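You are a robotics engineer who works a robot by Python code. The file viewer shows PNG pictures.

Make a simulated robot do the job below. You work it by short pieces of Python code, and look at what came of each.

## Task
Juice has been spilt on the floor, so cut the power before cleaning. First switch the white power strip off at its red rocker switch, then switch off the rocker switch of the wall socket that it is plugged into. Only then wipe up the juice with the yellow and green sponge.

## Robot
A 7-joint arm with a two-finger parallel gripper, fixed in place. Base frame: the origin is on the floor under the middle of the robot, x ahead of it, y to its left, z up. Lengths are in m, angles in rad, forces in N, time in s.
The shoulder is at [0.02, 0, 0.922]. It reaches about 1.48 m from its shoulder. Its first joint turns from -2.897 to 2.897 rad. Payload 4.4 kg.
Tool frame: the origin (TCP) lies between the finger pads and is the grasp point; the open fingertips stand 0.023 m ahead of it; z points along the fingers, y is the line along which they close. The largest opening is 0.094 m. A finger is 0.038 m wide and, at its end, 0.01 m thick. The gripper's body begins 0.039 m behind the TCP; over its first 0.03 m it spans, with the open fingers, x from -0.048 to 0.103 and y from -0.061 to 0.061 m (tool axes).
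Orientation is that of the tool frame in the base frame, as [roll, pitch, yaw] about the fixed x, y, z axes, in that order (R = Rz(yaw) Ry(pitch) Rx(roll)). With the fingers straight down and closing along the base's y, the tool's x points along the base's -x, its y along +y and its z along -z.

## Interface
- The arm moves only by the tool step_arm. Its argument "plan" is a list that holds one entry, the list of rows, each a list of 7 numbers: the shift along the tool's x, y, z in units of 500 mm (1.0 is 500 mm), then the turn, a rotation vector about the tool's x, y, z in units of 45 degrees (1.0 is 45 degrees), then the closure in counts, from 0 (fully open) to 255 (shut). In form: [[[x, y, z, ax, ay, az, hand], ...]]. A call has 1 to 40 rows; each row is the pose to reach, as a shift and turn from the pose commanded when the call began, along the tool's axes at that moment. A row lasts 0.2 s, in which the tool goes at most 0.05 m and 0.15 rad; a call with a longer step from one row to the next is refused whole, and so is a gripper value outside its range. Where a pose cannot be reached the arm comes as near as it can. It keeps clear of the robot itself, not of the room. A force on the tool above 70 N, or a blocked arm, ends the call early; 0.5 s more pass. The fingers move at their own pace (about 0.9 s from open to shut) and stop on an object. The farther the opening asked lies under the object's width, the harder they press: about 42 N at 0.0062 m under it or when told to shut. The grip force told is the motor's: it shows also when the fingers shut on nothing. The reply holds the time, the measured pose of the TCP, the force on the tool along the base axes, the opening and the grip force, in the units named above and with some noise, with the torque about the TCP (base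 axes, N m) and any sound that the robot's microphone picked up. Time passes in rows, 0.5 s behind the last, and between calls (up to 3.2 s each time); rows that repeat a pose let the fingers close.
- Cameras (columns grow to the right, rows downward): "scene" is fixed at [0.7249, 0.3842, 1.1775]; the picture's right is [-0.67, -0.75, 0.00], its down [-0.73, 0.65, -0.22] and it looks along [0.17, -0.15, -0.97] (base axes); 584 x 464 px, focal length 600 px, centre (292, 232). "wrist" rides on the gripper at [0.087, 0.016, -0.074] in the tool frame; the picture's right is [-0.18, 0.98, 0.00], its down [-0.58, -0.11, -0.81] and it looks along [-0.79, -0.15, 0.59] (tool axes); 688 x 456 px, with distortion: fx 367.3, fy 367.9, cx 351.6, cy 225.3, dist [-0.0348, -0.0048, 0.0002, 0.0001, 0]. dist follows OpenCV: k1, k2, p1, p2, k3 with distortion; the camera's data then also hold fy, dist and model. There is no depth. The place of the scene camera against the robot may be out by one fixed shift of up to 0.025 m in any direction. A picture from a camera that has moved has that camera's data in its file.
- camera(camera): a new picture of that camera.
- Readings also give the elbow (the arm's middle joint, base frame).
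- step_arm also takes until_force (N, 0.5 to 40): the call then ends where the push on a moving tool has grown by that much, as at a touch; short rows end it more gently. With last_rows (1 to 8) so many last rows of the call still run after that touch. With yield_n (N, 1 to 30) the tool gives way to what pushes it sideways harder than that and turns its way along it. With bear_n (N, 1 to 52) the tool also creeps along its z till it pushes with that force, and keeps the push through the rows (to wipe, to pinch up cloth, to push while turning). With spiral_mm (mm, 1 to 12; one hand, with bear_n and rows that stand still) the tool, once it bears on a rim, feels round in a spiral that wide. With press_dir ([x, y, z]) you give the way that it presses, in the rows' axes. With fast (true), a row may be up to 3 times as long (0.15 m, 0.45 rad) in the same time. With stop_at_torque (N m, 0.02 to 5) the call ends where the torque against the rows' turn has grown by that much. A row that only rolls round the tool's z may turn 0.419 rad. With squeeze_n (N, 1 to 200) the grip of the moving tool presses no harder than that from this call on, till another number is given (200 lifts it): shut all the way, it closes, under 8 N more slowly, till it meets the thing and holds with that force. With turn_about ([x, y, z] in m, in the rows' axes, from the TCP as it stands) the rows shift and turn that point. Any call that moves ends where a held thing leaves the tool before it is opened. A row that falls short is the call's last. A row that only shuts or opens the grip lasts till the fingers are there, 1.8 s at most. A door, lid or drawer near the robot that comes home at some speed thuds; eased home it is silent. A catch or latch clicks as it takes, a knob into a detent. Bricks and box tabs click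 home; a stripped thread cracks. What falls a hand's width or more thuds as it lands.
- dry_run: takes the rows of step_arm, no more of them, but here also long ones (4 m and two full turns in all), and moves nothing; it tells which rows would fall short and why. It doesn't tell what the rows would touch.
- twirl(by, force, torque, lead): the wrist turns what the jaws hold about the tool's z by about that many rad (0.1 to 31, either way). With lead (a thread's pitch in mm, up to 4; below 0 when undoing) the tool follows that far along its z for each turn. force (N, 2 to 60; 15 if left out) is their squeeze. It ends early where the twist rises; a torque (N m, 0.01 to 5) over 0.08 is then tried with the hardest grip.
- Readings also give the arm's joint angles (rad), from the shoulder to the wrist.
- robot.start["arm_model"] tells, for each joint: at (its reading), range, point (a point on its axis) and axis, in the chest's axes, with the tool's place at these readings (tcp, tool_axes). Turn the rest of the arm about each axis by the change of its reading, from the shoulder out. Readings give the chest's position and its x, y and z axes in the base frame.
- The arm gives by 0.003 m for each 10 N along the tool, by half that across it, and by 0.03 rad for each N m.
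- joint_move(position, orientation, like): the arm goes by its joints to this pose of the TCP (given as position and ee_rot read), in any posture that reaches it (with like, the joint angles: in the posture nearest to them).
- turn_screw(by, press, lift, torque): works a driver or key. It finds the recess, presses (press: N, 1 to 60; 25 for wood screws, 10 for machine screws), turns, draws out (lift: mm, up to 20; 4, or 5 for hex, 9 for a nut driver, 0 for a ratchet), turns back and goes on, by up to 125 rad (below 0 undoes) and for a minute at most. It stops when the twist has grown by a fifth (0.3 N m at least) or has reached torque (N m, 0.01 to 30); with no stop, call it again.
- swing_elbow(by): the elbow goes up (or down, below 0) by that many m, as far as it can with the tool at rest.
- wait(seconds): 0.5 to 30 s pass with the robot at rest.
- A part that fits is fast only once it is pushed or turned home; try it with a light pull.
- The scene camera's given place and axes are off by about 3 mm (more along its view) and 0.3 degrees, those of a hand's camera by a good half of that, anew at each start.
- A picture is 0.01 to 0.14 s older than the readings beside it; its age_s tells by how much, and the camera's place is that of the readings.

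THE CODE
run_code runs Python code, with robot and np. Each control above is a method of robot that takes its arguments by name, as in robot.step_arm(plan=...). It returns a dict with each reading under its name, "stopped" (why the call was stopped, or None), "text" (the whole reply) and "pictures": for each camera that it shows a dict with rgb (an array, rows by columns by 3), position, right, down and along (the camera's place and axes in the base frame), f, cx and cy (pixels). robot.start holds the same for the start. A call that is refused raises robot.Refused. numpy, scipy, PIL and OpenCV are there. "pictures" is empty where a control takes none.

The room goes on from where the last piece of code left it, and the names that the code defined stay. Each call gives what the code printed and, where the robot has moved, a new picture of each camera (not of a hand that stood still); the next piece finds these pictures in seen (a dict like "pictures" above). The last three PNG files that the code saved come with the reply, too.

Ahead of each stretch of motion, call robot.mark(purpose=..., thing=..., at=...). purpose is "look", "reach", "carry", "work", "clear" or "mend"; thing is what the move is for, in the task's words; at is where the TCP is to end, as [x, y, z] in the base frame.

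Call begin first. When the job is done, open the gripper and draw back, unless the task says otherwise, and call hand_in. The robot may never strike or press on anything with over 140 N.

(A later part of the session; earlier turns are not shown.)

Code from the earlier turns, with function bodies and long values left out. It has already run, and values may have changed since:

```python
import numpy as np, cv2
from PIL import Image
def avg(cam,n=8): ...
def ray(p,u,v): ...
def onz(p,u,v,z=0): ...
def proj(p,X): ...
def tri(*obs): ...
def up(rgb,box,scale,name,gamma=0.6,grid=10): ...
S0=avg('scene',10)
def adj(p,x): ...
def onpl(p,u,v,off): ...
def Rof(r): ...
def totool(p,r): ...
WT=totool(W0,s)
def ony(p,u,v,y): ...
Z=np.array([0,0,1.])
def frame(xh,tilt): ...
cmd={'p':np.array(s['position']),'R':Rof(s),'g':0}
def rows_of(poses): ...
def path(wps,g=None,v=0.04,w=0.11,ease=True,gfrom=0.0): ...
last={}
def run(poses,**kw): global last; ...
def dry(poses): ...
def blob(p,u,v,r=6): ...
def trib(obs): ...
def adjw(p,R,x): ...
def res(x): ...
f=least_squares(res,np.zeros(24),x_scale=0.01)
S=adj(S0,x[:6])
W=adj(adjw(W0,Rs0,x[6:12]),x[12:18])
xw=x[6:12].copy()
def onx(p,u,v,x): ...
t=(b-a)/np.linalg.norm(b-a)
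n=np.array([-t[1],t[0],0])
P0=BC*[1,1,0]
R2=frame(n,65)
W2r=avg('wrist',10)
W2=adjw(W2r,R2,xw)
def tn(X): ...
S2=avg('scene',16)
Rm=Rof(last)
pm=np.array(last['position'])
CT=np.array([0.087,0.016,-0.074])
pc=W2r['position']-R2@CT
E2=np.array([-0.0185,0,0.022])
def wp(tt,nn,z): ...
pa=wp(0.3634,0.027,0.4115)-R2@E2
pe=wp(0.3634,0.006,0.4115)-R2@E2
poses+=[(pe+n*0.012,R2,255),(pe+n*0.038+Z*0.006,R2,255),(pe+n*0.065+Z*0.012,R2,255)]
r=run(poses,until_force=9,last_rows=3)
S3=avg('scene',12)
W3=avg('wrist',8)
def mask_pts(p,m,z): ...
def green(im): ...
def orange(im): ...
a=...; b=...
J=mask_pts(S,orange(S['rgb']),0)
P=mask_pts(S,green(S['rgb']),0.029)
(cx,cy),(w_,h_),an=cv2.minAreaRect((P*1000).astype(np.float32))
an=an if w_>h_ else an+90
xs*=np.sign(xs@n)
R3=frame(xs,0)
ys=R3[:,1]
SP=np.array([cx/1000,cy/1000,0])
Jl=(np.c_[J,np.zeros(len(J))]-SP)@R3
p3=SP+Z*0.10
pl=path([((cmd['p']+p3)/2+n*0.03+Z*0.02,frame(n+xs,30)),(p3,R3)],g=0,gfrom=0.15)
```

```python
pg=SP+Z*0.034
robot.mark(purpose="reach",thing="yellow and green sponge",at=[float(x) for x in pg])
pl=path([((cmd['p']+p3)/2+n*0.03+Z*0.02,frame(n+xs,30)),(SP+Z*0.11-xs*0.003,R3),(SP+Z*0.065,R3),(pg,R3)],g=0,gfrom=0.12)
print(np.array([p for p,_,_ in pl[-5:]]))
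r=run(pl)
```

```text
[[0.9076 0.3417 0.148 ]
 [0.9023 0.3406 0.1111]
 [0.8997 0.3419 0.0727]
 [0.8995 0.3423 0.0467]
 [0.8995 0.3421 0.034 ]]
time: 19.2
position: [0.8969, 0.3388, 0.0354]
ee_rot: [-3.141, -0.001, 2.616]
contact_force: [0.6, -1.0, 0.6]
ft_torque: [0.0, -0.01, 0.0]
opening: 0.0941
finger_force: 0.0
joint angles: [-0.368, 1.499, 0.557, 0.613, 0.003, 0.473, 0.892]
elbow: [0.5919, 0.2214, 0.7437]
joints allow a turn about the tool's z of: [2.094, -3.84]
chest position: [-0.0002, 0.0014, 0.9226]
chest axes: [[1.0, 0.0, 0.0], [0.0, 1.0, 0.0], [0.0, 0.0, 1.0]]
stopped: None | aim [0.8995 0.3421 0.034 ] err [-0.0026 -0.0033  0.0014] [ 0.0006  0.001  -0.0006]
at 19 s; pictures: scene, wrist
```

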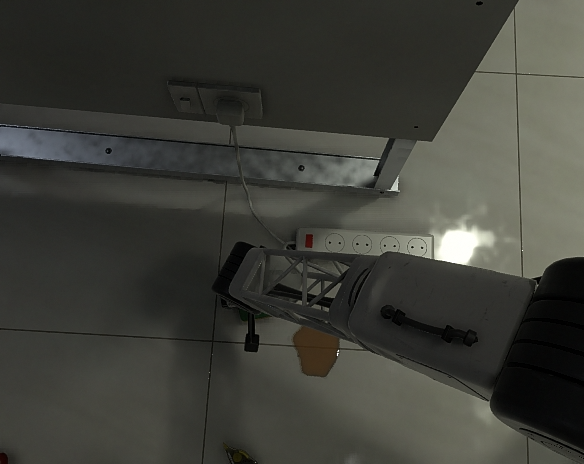

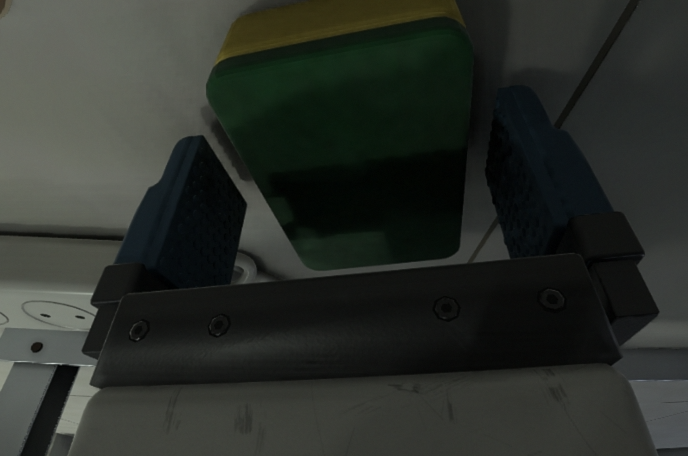

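```python
W4=seen['wrist'];pc=W4['position']-R3@CT;print(pc)
cmd['p']=(pc+np.array(last['position']))/2
V=adjw(W4,R3,xw)
for uv in [(206,92),(303,263),(473,52),(460,250),(340,40),(385,265)]: print(uv,(onz(V,*uv,0.029)-cmd['p'])@R3)
pg=SP+Z*0.033
robot.mark(purpose="reach",thing="yellow and green sponge",at=[float(x) for x in pg])
r=run([(pg,R3,255)]*4,squeeze_n=22)
```

```text
[0.8978 0.3387 0.0364]
(206, 92) [ 0.0406 -0.0302  0.0069]
(303, 263) [-0.046  -0.0304  0.0069]
(473, 52) [0.0387 0.036  0.0069]
(460, 250) [-0.048   0.0369  0.0069]
(340, 40) [0.0471 0.0062 0.0069]
(385, 265) [-0.0544  0.0047  0.0069]
time: 20.4
position: [0.8991, 0.3439, 0.0318]
ee_rot: [-3.141, -0.001, 2.616]
contact_force: [0.3, 0.6, -0.7]
mean force: [-0.05, 0.0, 0.01]
ft_torque: [0.02, 0.0, -0.06]
opening: 0.0692
finger_force: 0.0
joint angles: [-0.372, 1.513, 0.546, 0.6, 0.003, 0.483, 0.895]
elbow: [0.592, 0.2229, 0.7404]
joints allow a turn about the tool's z of: [2.094, -3.84]
chest position: [-0.0002, 0.0014, 0.9226]
chest axes: [[1.0, 0.0, 0.0], [0.0, 1.0, 0.0], [0.0, 0.0, 1.0]]
stopped: None | aim [0.8995 0.3421 0.033 ] err [-0.0004  0.0018 -0.0012] [ 0.0006  0.001  -0.0006]
at 20 s; pictures: scene, wrist
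```

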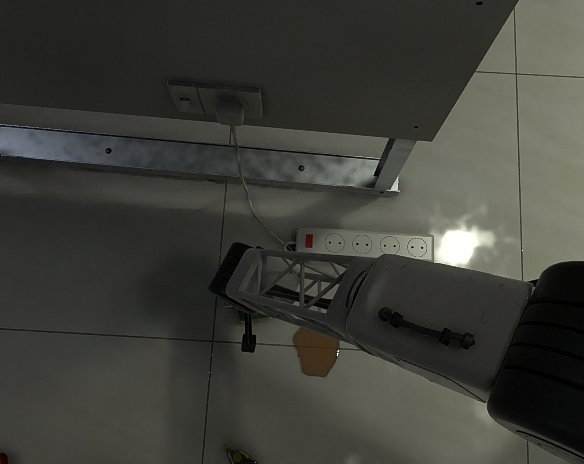

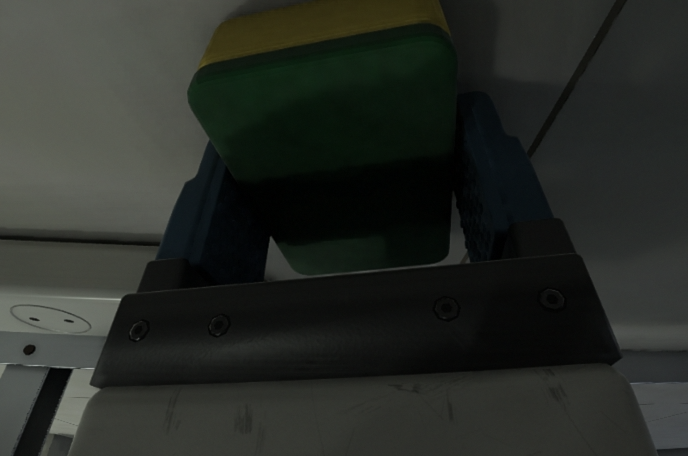

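```python
pc=seen['wrist']['position']-R3@CT;print(pc)
cmd['p']=(pc+np.array(last['position']))/2;pg=cmd['p'].copy();zg=pg[2];print(pg)
def L(x,y,dz=0): return SP+xs*x+ys*y+Z*(zg+dz)
pw=L(0.095,-0.022,0.002)
robot.mark(purpose="carry",thing="yellow and green sponge",at=[float(x) for x in pw])
pl=[(pg,R3,255)]*2+path([(L(0.012,-0.002,0.02),R3),(L(0.048,-0.011,0.03),R3),(L(0.085,-0.02,0.02),R3),(pw,R3)],v=0.025)
r=run(pl)
```

```text
[0.9018 0.3434 0.0339]
[0.9004 0.3436 0.0329]
time: 22.8
position: [0.8073, 0.3733, 0.0346]
ee_rot: [3.141, 0.004, 2.614]
contact_force: [0.3, -0.1, 0.8]
ft_torque: [0.0, 0.05, 0.04]
opening: 0.0341
finger_force: 13.4
joint angles: [-0.443, 1.398, 0.658, 0.731, -0.009, 0.354, 0.977]
elbow: [0.5706, 0.262, 0.779]
joints allow a turn about the tool's z of: [1.92, -3.84]
chest position: [-0.0002, 0.0014, 0.9226]
chest axes: [[1.0, 0.0, 0.0], [0.0, 1.0, 0.0], [0.0, 0.0, 1.0]]
stopped: None | aim [0.8063 0.3708 0.0349] err [ 0.001   0.0025 -0.0003] [-0.0006 -0.004   0.0014]
at 23 s; pictures: scene, wrist
```

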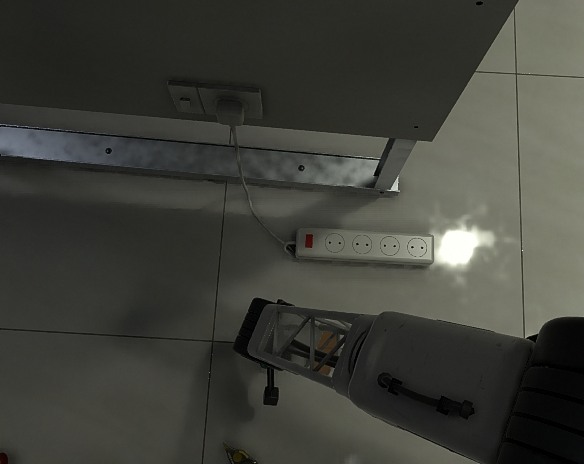

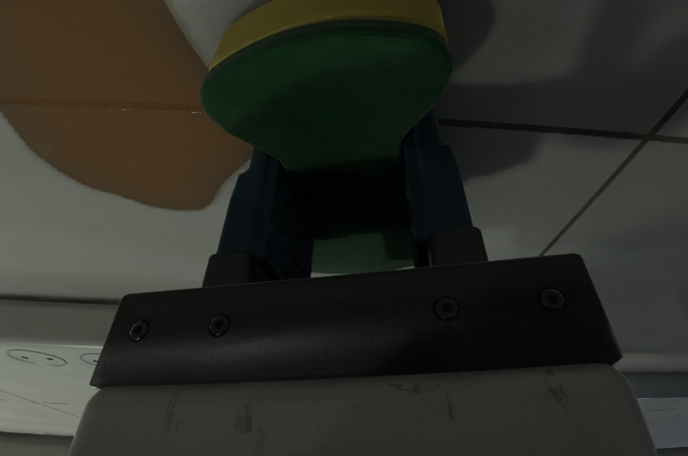

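```python
up(seen['wrist']['rgb'],(150,0,520,300),3,'a.png',gamma=0.5,grid=20)
pc=seen['wrist']['position']-R3@CT;print(pc)
cmd['p']=(pc+np.array(last['position']))/2
robot.mark(purpose="work",thing="juice on the floor",at=[float(x) for x in L(0.095,-0.022,-0.002)])
r=run([(cmd['p'].copy(),R3,128)]*6,bear_n=5)
```

```text
[0.8104 0.3742 0.0342]
time: 28.9
position: [0.8079, 0.3724, 0.0335]
ee_rot: [3.141, 0.004, 2.614]
contact_force: [0.6, -0.2, 0.3]
mean force: [-0.24, 0.06, 0.15]
ft_torque: [0.04, -0.01, 0.01]
opening: 0.0481
finger_force: 7.6
joint angles: [-0.443, 1.4, 0.656, 0.73, -0.007, 0.354, 0.977]
elbow: [0.5689, 0.2605, 0.7765]
joints allow a turn about the tool's z of: [1.92, -3.84]
chest position: [-0.0002, 0.0014, 0.9226]
chest axes: [[1.0, 0.0, 0.0], [0.0, 1.0, 0.0], [0.0, 0.0, 1.0]]
stopped: None | aim [0.8088 0.3737 0.0344] err [-0.0009 -0.0013 -0.0009] [-0.0006 -0.004   0.0014]
at 29 s; pictures: scene, wrist, a.png
```

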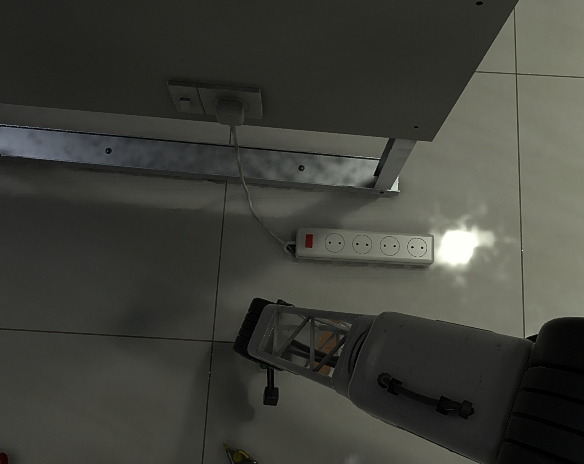

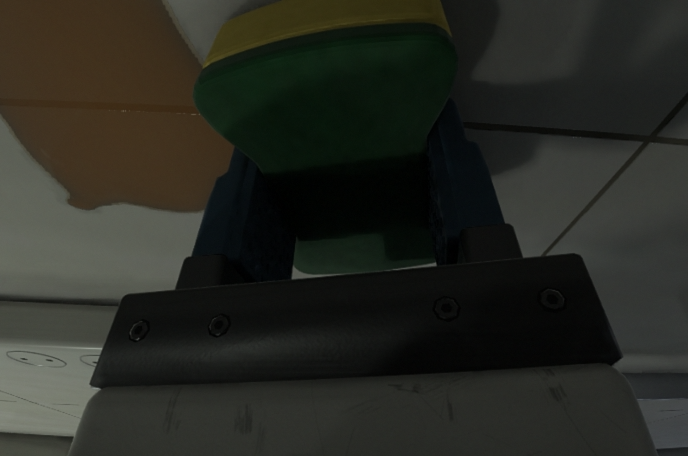

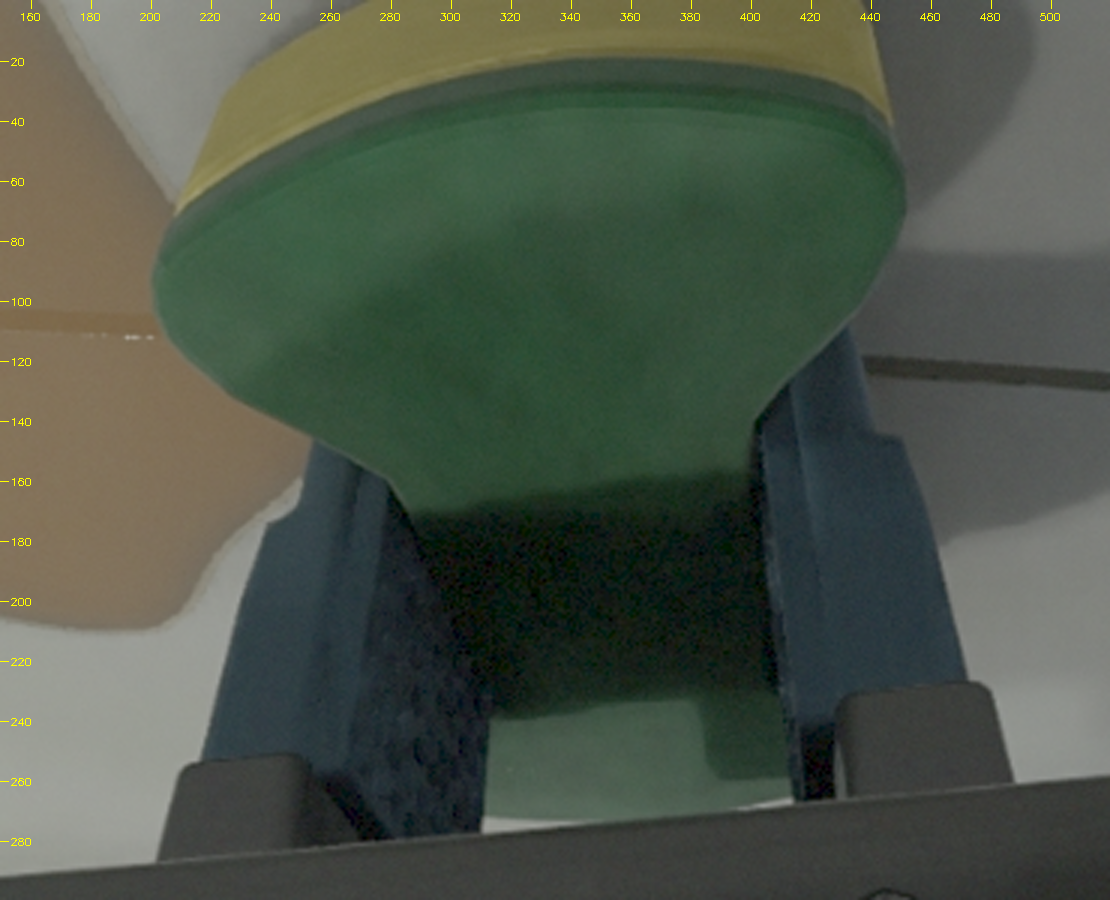

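```python
def topview(p,name=None,box=(-0.08,0.30,-0.30,0.10),res=0.0005,gamma=0.6):
    X,Y=np.meshgrid(np.arange(box[0],box[1],res),np.arange(box[3],box[2],-res),indexing='ij')
    Pw=SP+X[...,None]*xs+Y[...,None]*ys
    uv=proj(p,Pw.reshape(-1,3)).reshape(2,*X.shape).astype(np.float32)
    D=(Pw-p['position']);c=(D@p['along'])/np.linalg.norm(D,axis=2);uv[:,c<0.6]=-10
    a=cv2.remap(np.array(p['rgb'],np.float32),uv[0],uv[1],cv2.INTER_CUBIC)
    a=((a.clip(0,255)/255)**gamma*255).astype(np.uint8)
    for x in np.arange(-0.05,0.3,0.05):
        i=int((x-box[0])/res);cv2.line(a,(0,i),(10,i),(255,255,0));cv2.putText(a,'%.2f'%x,(12,i+4),0,0.4,(255,255,0))
    for y in np.arange(-0.25,0.1,0.05):
        j=int((box[3]-y)/res);cv2.line(a,(j,0),(j,10),(255,255,0));cv2.putText(a,'%.2f'%y,(j-15,24),0,0.4,(255,255,0))
    for q in Jl[::3]: cv2.circle(a,(int((box[3]-q[1])/res),int((q[0]-box[0])/res)),1,(0,255,255),-1)
    if name: Image.fromarray(a).save(name)
    return a
Image.fromarray(np.hstack([topview(adjw(avg('wrist',4),R3,xw)),topview(adj(avg('scene',4),f.x[:6]))])).save('a.png')
print((cmd['p']-SP)@R3)
```

```text
[ 0.0944 -0.0199 -0.0335]
at 29 s; pictures: a.png
```

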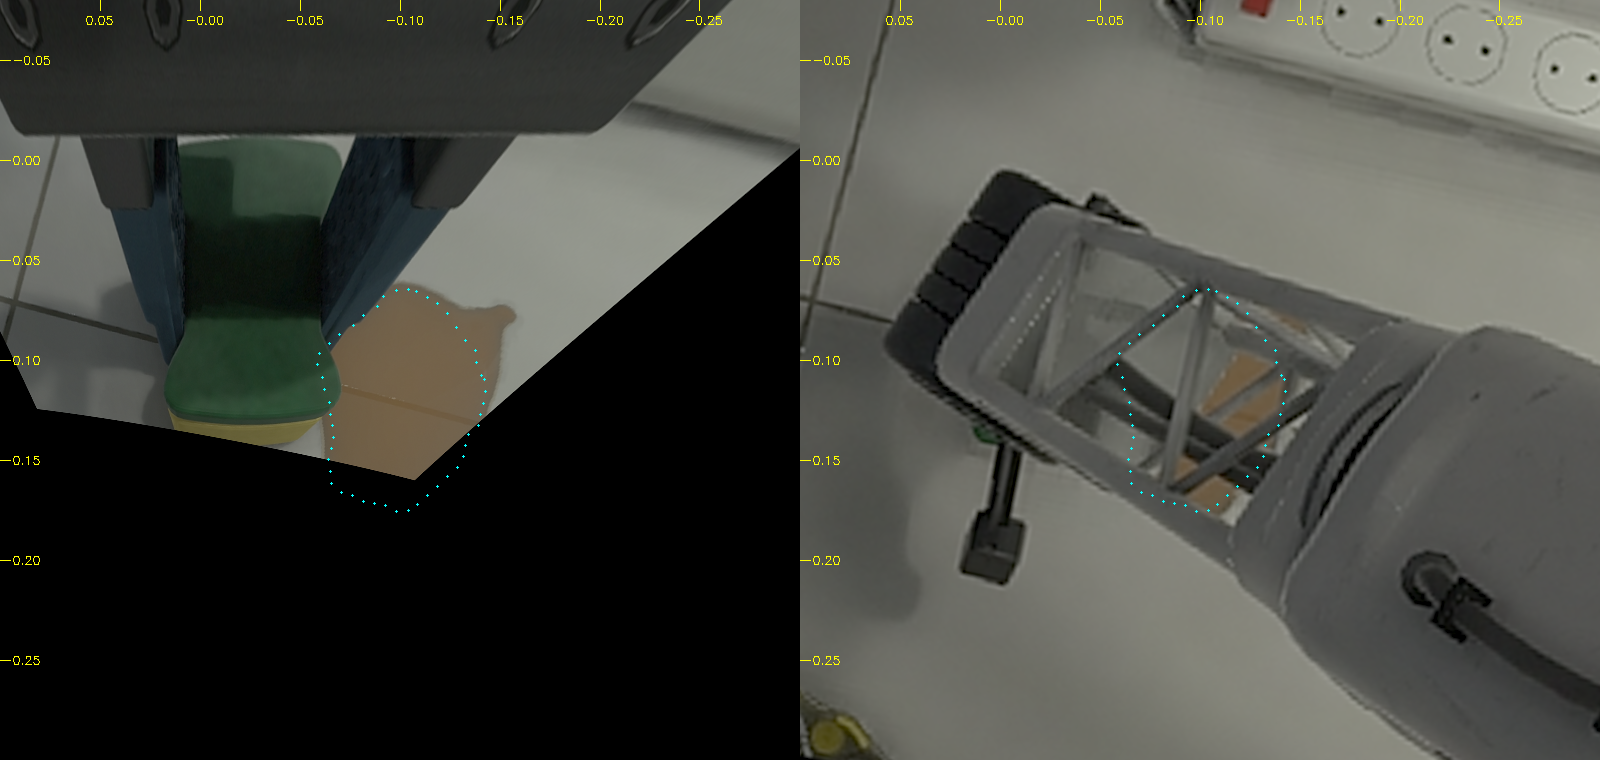

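```python
z0=cmd['p'][2]-zg
robot.mark(purpose="work",thing="juice on the floor",at=[float(x) for x in L(0.088,-0.18,-0.002)])
pl=path([(L(0.091,-0.07,z0),R3),(L(0.088,-0.18,z0),R3)],v=0.008)
r=run(pl,bear_n=5)
def look(name='a.png'):
    Image.fromarray(np.hstack([topview(adjw(avg('wrist',4),R3,xw)),topview(adj(avg('scene',4),f.x[:6]))])).save(name)
    print('at',(cmd['p']-SP)@R3)
look()
```

```text
time: 33.9
position: [0.7339, 0.2322, 0.0306]
ee_rot: [3.139, -0.003, 2.616]
contact_force: [1.8, 2.5, 5.0]
ft_torque: [0.06, -0.05, -0.01]
opening: 0.0481
finger_force: 7.9
joint angles: [-0.312, 1.278, 0.798, 0.892, 0.028, 0.176, 0.812]
elbow: [0.5852, 0.1839, 0.8136]
joints allow a turn about the tool's z of: [2.094, -3.84]
chest position: [-0.0002, 0.0014, 0.9226]
chest axes: [[1.0, 0.0, 0.0], [0.0, 1.0, 0.0], [0.0, 0.0, 1.0]]
stopped: None | aim [0.733  0.2307 0.0335] err [ 0.0009  0.0015 -0.0029] [-0.0026  0.003  -0.0006]
at [ 0.088  -0.1783 -0.0306]
at 35 s; pictures: scene, wrist, a.png
```

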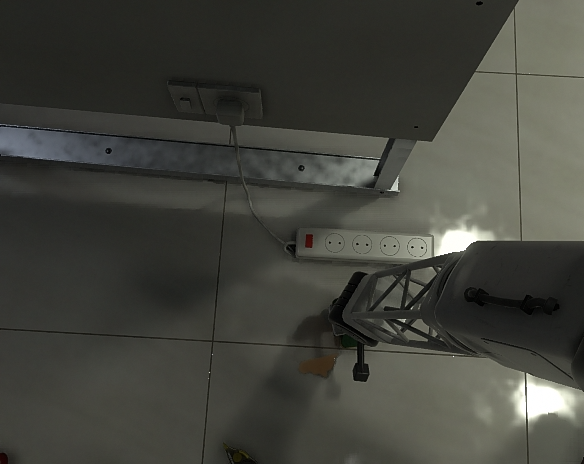

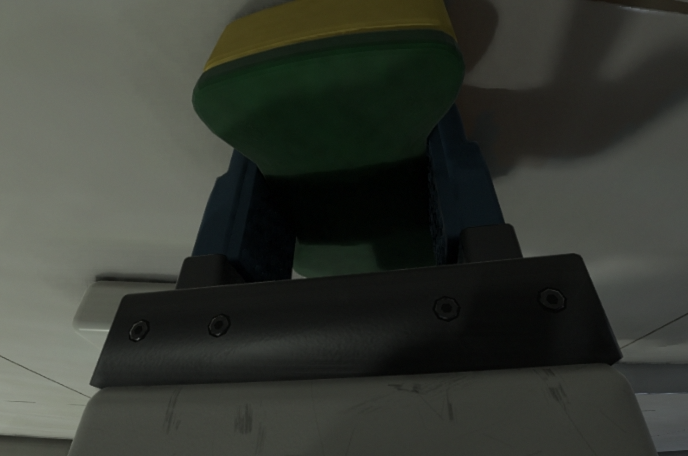

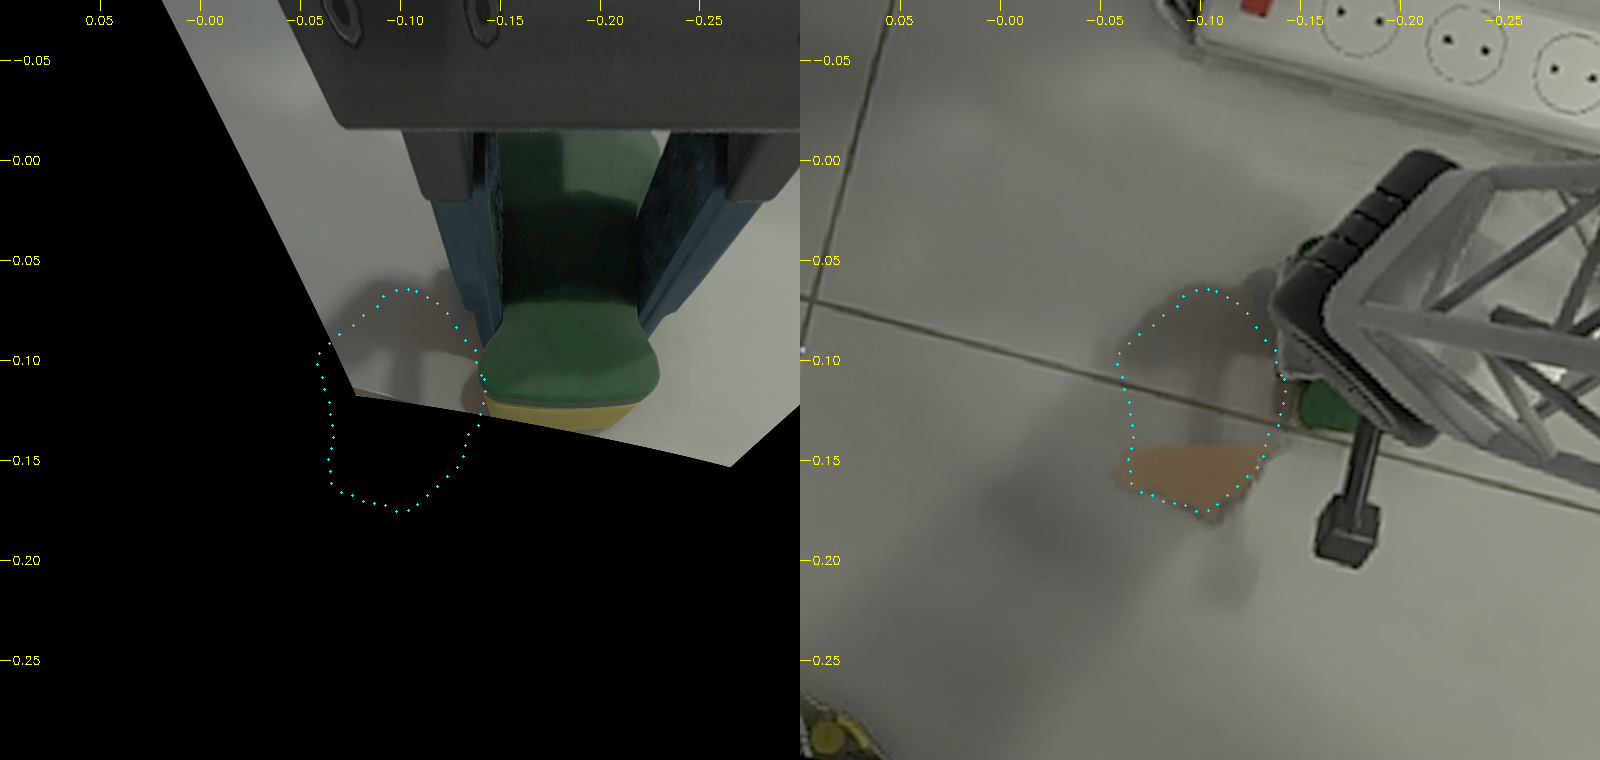

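```python
def rounded(pts,rad=0.018,step=0.008):
    pts=[np.array(p,float) for p in pts];out=[pts[0]]
    for a,b,c in zip(pts,pts[1:],pts[2:]):
        u=b+(a-b)/np.linalg.norm(a-b)*rad;w=b+(c-b)/np.linalg.norm(c-b)*rad
        out+=[(1-k)**2*u+2*k*(1-k)*b+k*k*w for k in np.linspace(0,1,12)]
    out=np.array(out+[pts[-1]]);d=np.r_[0,np.cumsum(np.linalg.norm(np.diff(out,axis=0),axis=1))]
    N=int(np.ceil(d[-1]/step));ss=np.linspace(0,d[-1],N+1)[1:]
    return np.c_[np.interp(ss,d,out[:,0]),np.interp(ss,d,out[:,1])]
def wipe(pts,step=0.008,F=5):
    cmd['R']=R3;z0=cmd['p'][2]-zg
    q=rounded([((cmd['p']-SP)@R3)[:2]]+pts,step=step)
    robot.mark(purpose="work",thing="juice on the floor",at=[float(x) for x in L(*pts[-1],z0)])
    return run([(L(x,y,z0),R3,128) for x,y in q],bear_n=F)
r=wipe([(0.152,-0.18),(0.152,-0.04)])
r=wipe([(0.152,-0.012),(0.092,-0.012),(0.092,-0.195)])
look()
```

```text
time: 40.8
position: [0.7476, 0.3822, 0.0308]
ee_rot: [-3.134, -0.007, 2.616]
contact_force: [-1.6, -2.2, 5.1]
ft_torque: [-0.08, 0.04, 0.05]
opening: 0.0481
finger_force: 7.8
joint angles: [-0.483, 1.353, 0.705, 0.81, 0.009, 0.284, 1.0]
elbow: [0.5587, 0.2829, 0.7942]
joints allow a turn about the tool's z of: [1.92, -4.014]
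chest position: [-0.0002, 0.0014, 0.9226]
chest axes: [[1.0, 0.0, 0.0], [0.0, 1.0, 0.0], [0.0, 0.0, 1.0]]
stopped: None | aim [0.748  0.3839 0.0306] err [-0.0004 -0.0017  0.0002] [ 0.0076  0.007  -0.0006]
time: 47.8
position: [0.724, 0.2212, 0.03]
ee_rot: [3.141, -0.006, 2.617]
contact_force: [1.5, 2.5, 5.4]
ft_torque: [0.11, -0.04, -0.01]
opening: 0.0481
finger_force: 7.6
joint angles: [-0.304, 1.274, 0.796, 0.922, 0.03, 0.152, 0.799]
elbow: [0.5864, 0.1783, 0.8146]
joints allow a turn about the tool's z of: [2.094, -3.84]
chest position: [-0.0002, 0.0014, 0.9226]
chest axes: [[1.0, 0.0001, 0.0], [-0.0001, 1.0, 0.0], [0.0, 0.0, 1.0]]
stopped: None | aim [0.7221 0.2197 0.0308] err [ 0.0019  0.0015 -0.0008] [-0.0006  0.006  -0.0016]
at [ 0.0911 -0.1928 -0.03  ]
at 48 s; pictures: scene, wrist, a.png
```

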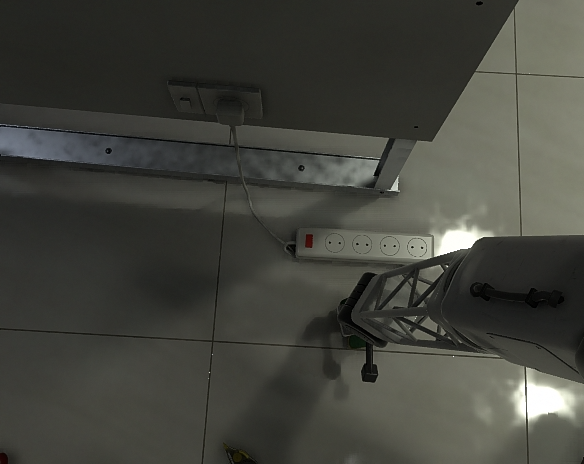

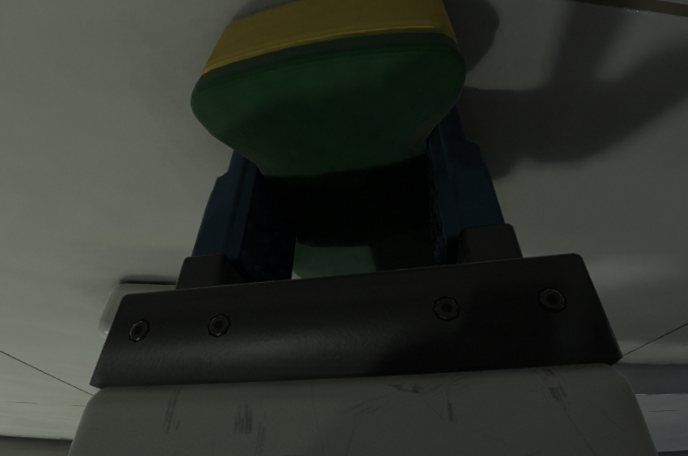

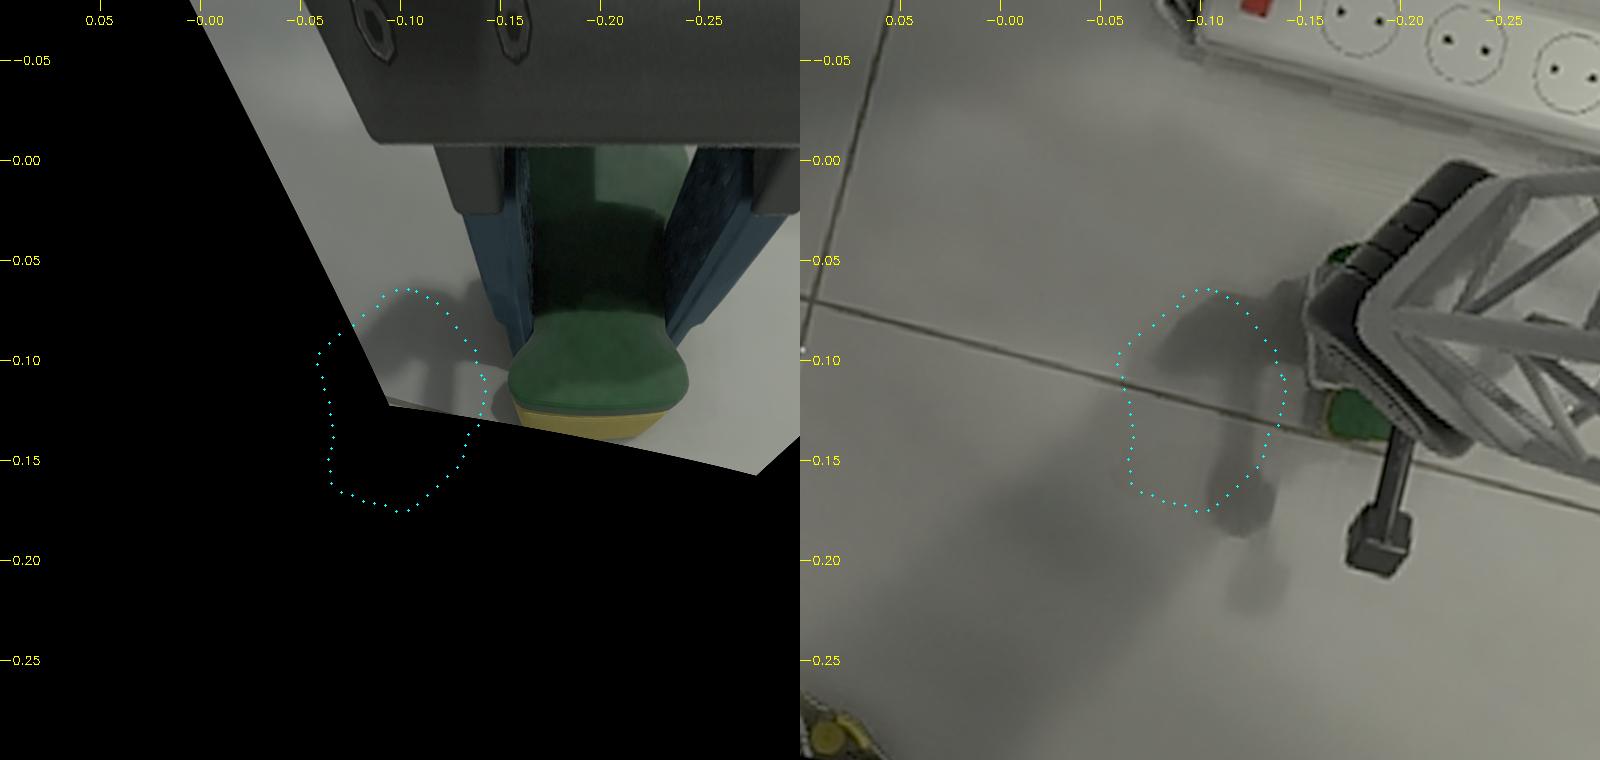

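```python
def chroma(p,sig=1.2,gain=2500):
    a=cv2.GaussianBlur(np.array(p['rgb'],np.float32),(0,0),sig);c=(a[...,0]-a[...,1])/(a.mean(2)+5)
    c=c-np.median(c);q=dict(p);q['rgb']=np.dstack([(128+gain*c).clip(0,255)]*3);return q
S5=adj(avg('scene',30),f.x[:6]);W5=adjw(avg('wrist',20),R3,xw)
Image.fromarray(np.hstack([topview(chroma(W5,2),gamma=1),topview(chroma(S5),gamma=1)])).save('a.png')
up(S5['rgb'],(230,280,400,410),7,'b.png',gamma=0.7)
```

```text
at 48 s; pictures: a.png, b.png
```

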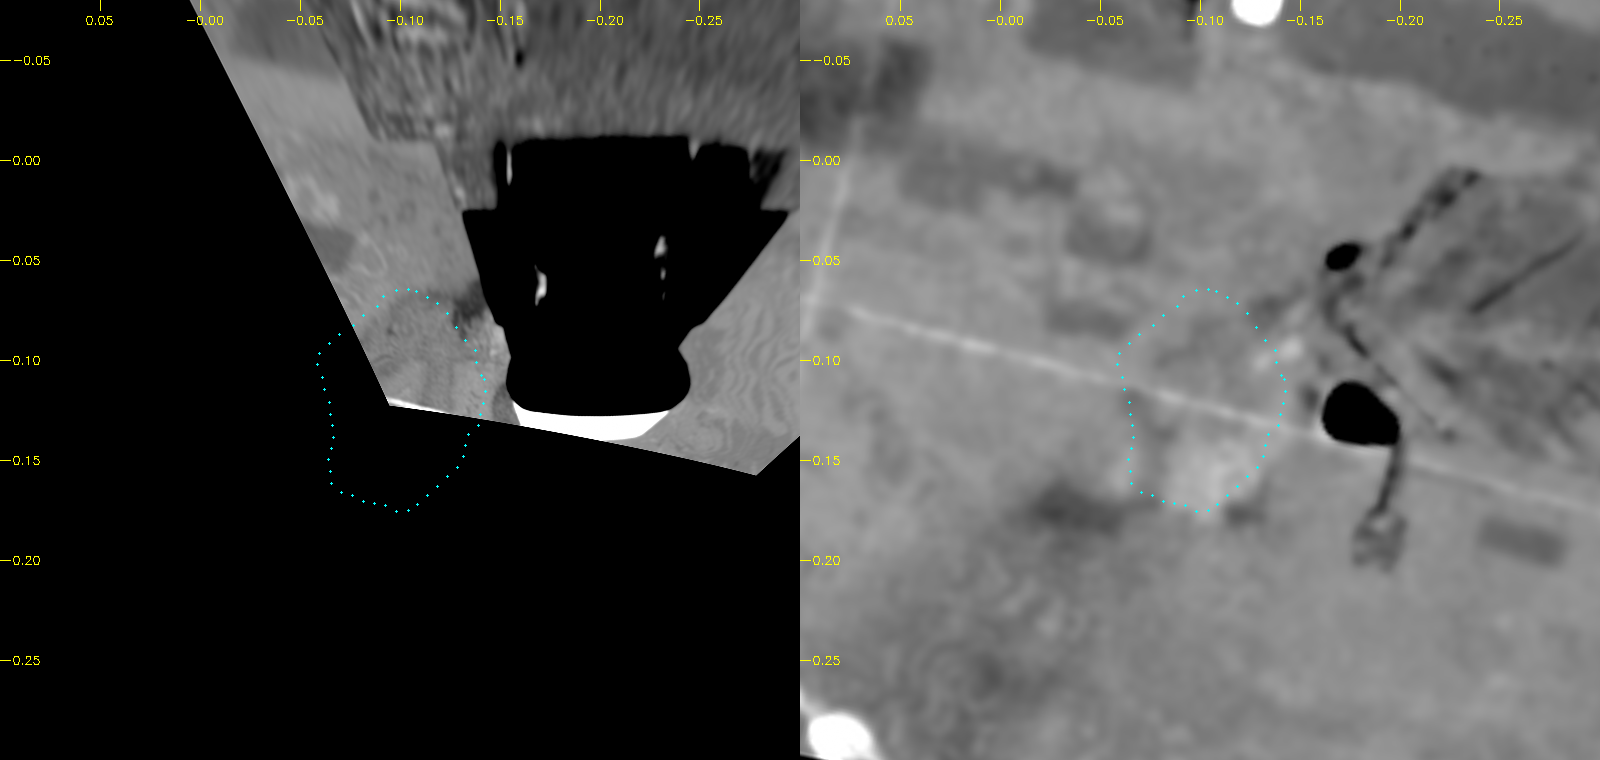

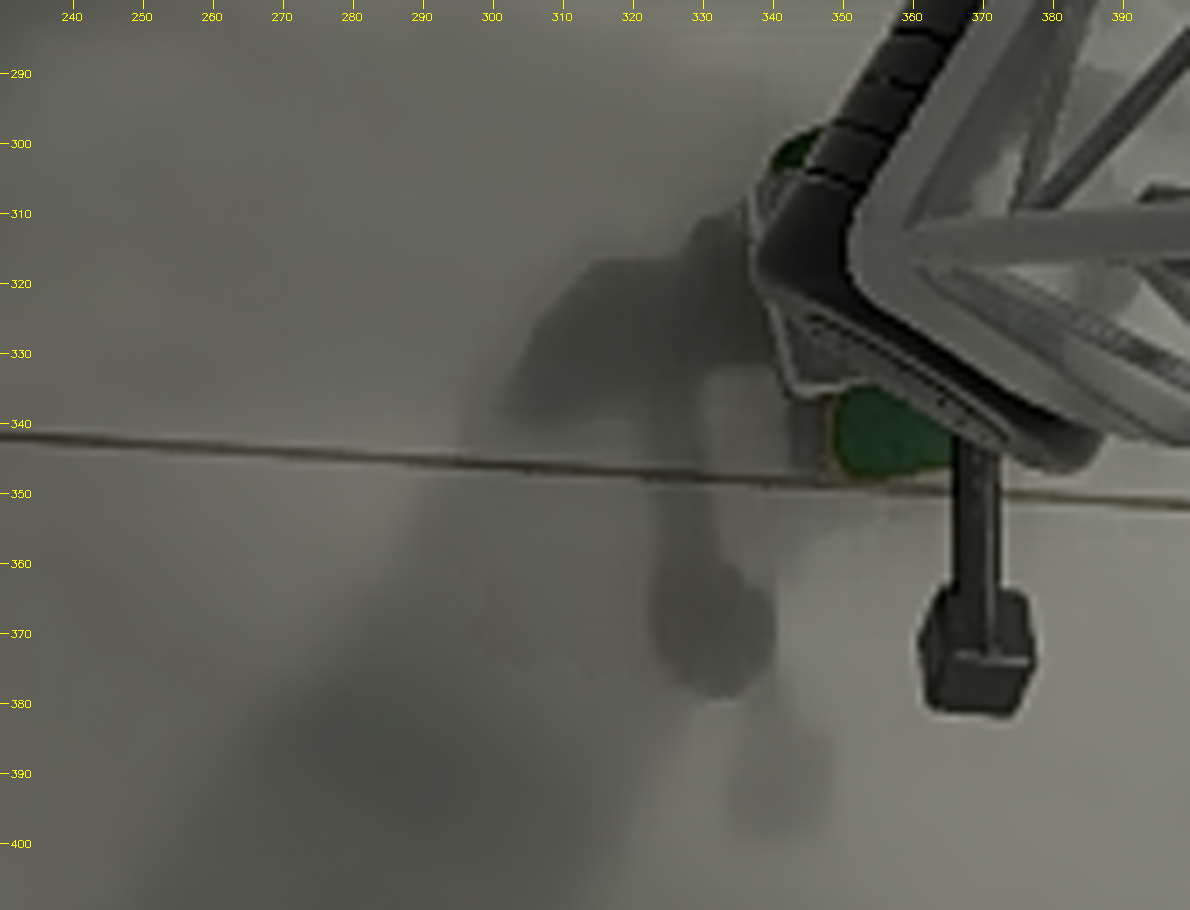

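```python
r=wipe([(0.139,-0.193),(0.139,-0.015)],step=0.007)
cmd['R']=R3
ph=np.array([0.8995,0.3421,zg-0.0005])
robot.mark(purpose="carry",thing="yellow and green sponge",at=[float(x) for x in ph])
r=run(path([(L(0.125,-0.012,0.022),R3),(L(0.07,-0.006,0.035),R3),(L(0.012,-0.001,0.02),R3),(ph,R3)],v=0.025))
S6=adj(avg('scene',30),f.x[:6])
Image.fromarray(np.hstack([topview(S6),topview(chroma(S6),gamma=1)])).save('a.png')
```

```text
time: 54.6
position: [0.768, 0.3972, 0.0294]
ee_rot: [-3.135, -0.008, 2.615]
contact_force: [-1.7, -3.5, 5.1]
ft_torque: [-0.11, 0.07, 0.01]
opening: 0.0481
finger_force: 8.0
joint angles: [-0.487, 1.391, 0.654, 0.784, 0.007, 0.323, 1.007]
elbow: [0.5603, 0.2848, 0.7827]
joints allow a turn about the tool's z of: [1.92, -4.014]
chest position: [-0.0002, 0.0014, 0.9226]
chest axes: [[1.0, 0.0, 0.0], [0.0, 1.0, 0.0], [0.0, 0.0, 1.0]]
stopped: None | aim [0.7718 0.399  0.03  ] err [-0.0038 -0.0018 -0.0006] [0.0066 0.008  0.0004]
time: 56.9
position: [0.9008, 0.3427, 0.0315]
ee_rot: [-3.138, -0.007, 2.617]
contact_force: [-0.4, -0.5, 1.3]
ft_torque: [0.03, -0.01, 0.01]
opening: 0.0481
finger_force: 8.3
joint angles: [-0.37, 1.527, 0.51, 0.628, 0.007, 0.483, 0.89]
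elbow: [0.5972, 0.2248, 0.7422]
joints allow a turn about the tool's z of: [2.094, -3.84]
chest position: [-0.0002, 0.0014, 0.9226]
chest axes: [[1.0, -0.0001, 0.0], [0.0001, 1.0, 0.0], [0.0, 0.0, 1.0]]
stopped: None | aim [0.8995 0.3421 0.0324] err [ 0.0013  0.0006 -0.0009] [ 0.0036  0.007  -0.0016]
at 57 s; pictures: scene, wrist, a.png
```

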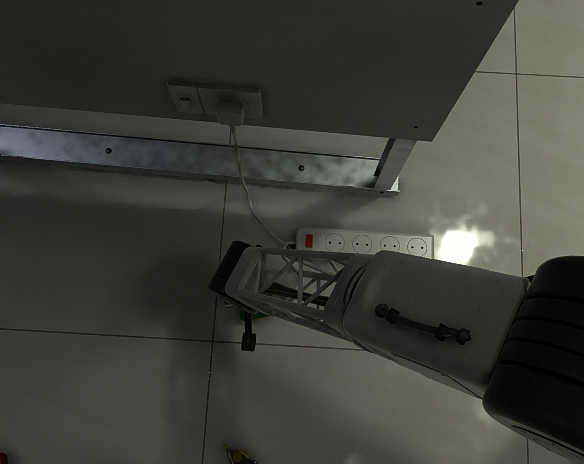

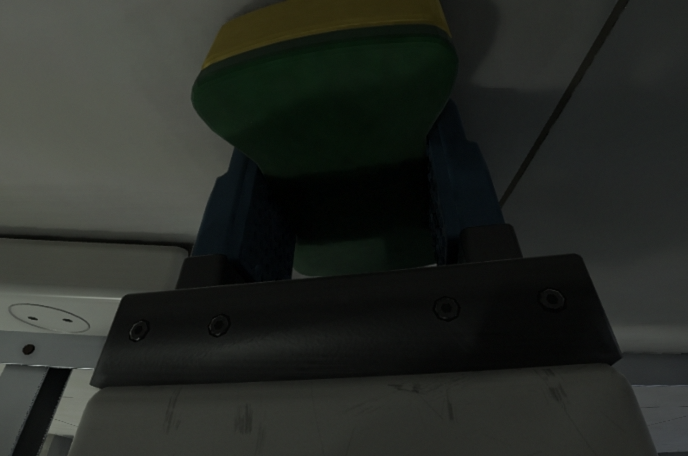

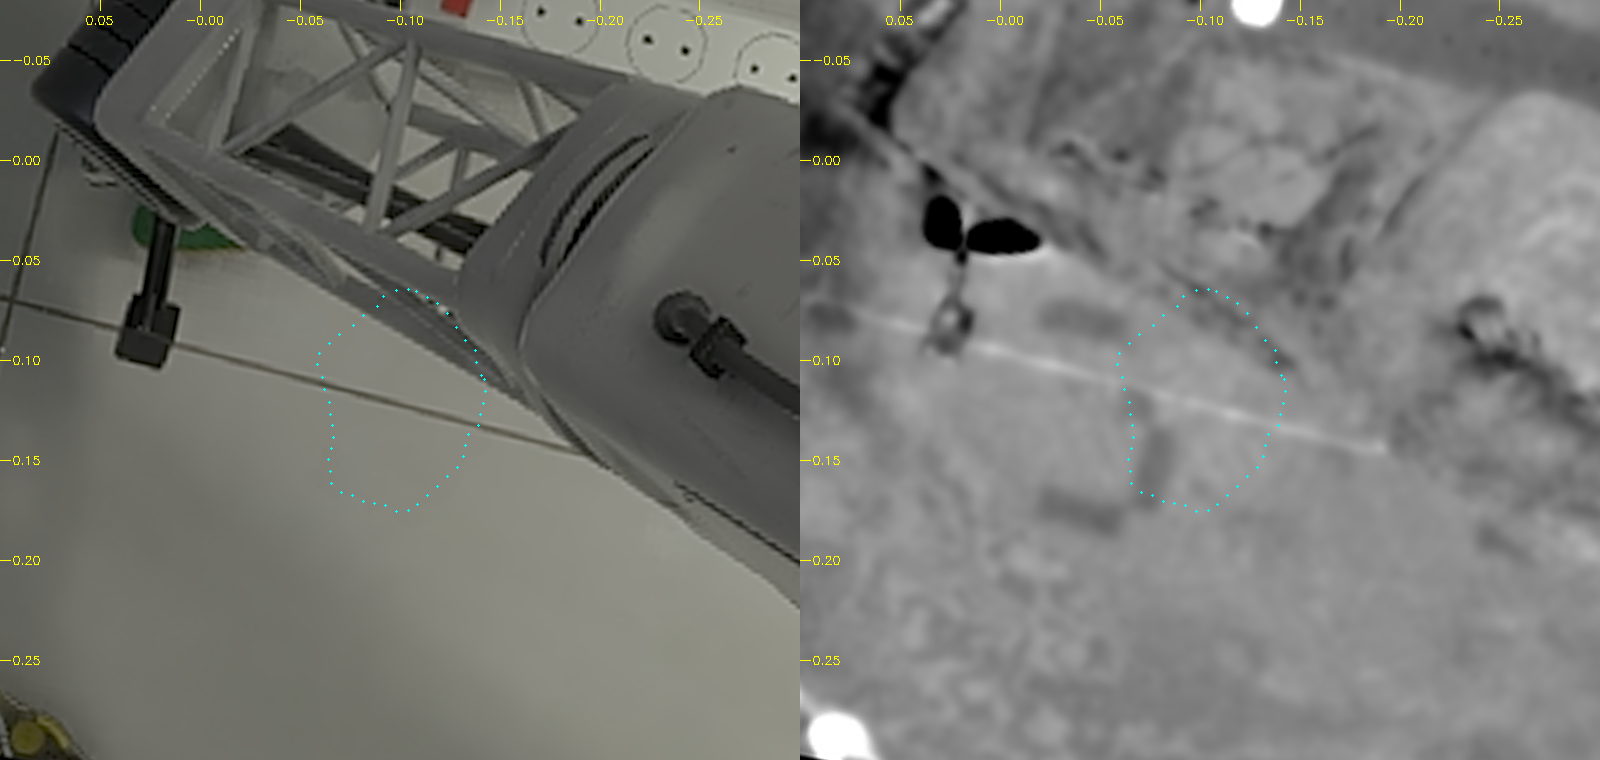

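```python
pf=np.array([0.68,0.50,0.34])
robot.mark(purpose="clear",thing="yellow and green sponge",at=[float(x) for x in pf])
r=run([(cmd['p'].copy(),R3,0)])
if r['opening']>0.075:
    pl=path([(ph+Z*0.04,R3),(ph+Z*0.10+xs*0.025,R3),(pf,R3)])
    r=run(pl)
    S7=adj(avg('scene',30),f.x[:6]);W7=adjw(avg('wrist',20),R3,xw)
    Image.fromarray(np.hstack([topview(S7),topview(chroma(S7),gamma=1)])).save('a.png')
    Image.fromarray(np.hstack([topview(W7),topview(chroma(W7),gamma=1)])).save('b.png')
    up(np.hstack([S0['rgb'][70:390,155:445],S7['rgb'][70:390,155:445]]),(0,0,580,320),3,'c.png',grid=0)
```

```text
time: 57.7
position: [0.901, 0.3426, 0.0312]
ee_rot: [-3.138, -0.008, 2.615]
contact_force: [-0.3, -0.6, 0.0]
mean force: [-0.11, 0.06, 0.52]
ft_torque: [-0.01, 0.01, -0.03]
opening: 0.0941
finger_force: 0.0
joint angles: [-0.37, 1.529, 0.51, 0.628, 0.009, 0.483, 0.888]
elbow: [0.5955, 0.2217, 0.7411]
joints allow a turn about the tool's z of: [2.094, -3.84]
chest position: [-0.0002, 0.0014, 0.9226]
chest axes: [[1.0, 0.0, 0.0], [0.0, 1.0, 0.0], [0.0, 0.0, 1.0]]
stopped: None | aim [0.8995 0.3421 0.0324] err [ 0.0015  0.0005 -0.0012] [0.0036 0.008  0.0004]
time: 60.8
position: [0.6826, 0.5005, 0.3402]
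ee_rot: [-3.14, -0.007, 2.617]
contact_force: [0.3, -0.3, -0.3]
ft_torque: [0.0, 0.0, 0.01]
opening: 0.0941
finger_force: 0.1
joint angles: [-0.646, 0.831, 0.764, 1.223, 0.014, 0.326, 1.157]
elbow: [0.4877, 0.352, 1.0948]
joints allow a turn about the tool's z of: [1.745, -4.189]
chest position: [-0.0002, 0.0014, 0.9226]
chest axes: [[1.0, 0.0001, 0.0], [-0.0001, 1.0, 0.0], [0.0, 0.0, 1.0]]
stopped: None | aim [0.68 0.5  0.34] err [0.0026 0.0005 0.0002] [ 0.0016  0.007  -0.0016]
at 61 s; pictures: scene, wrist, a.png, b.png, c.png
```

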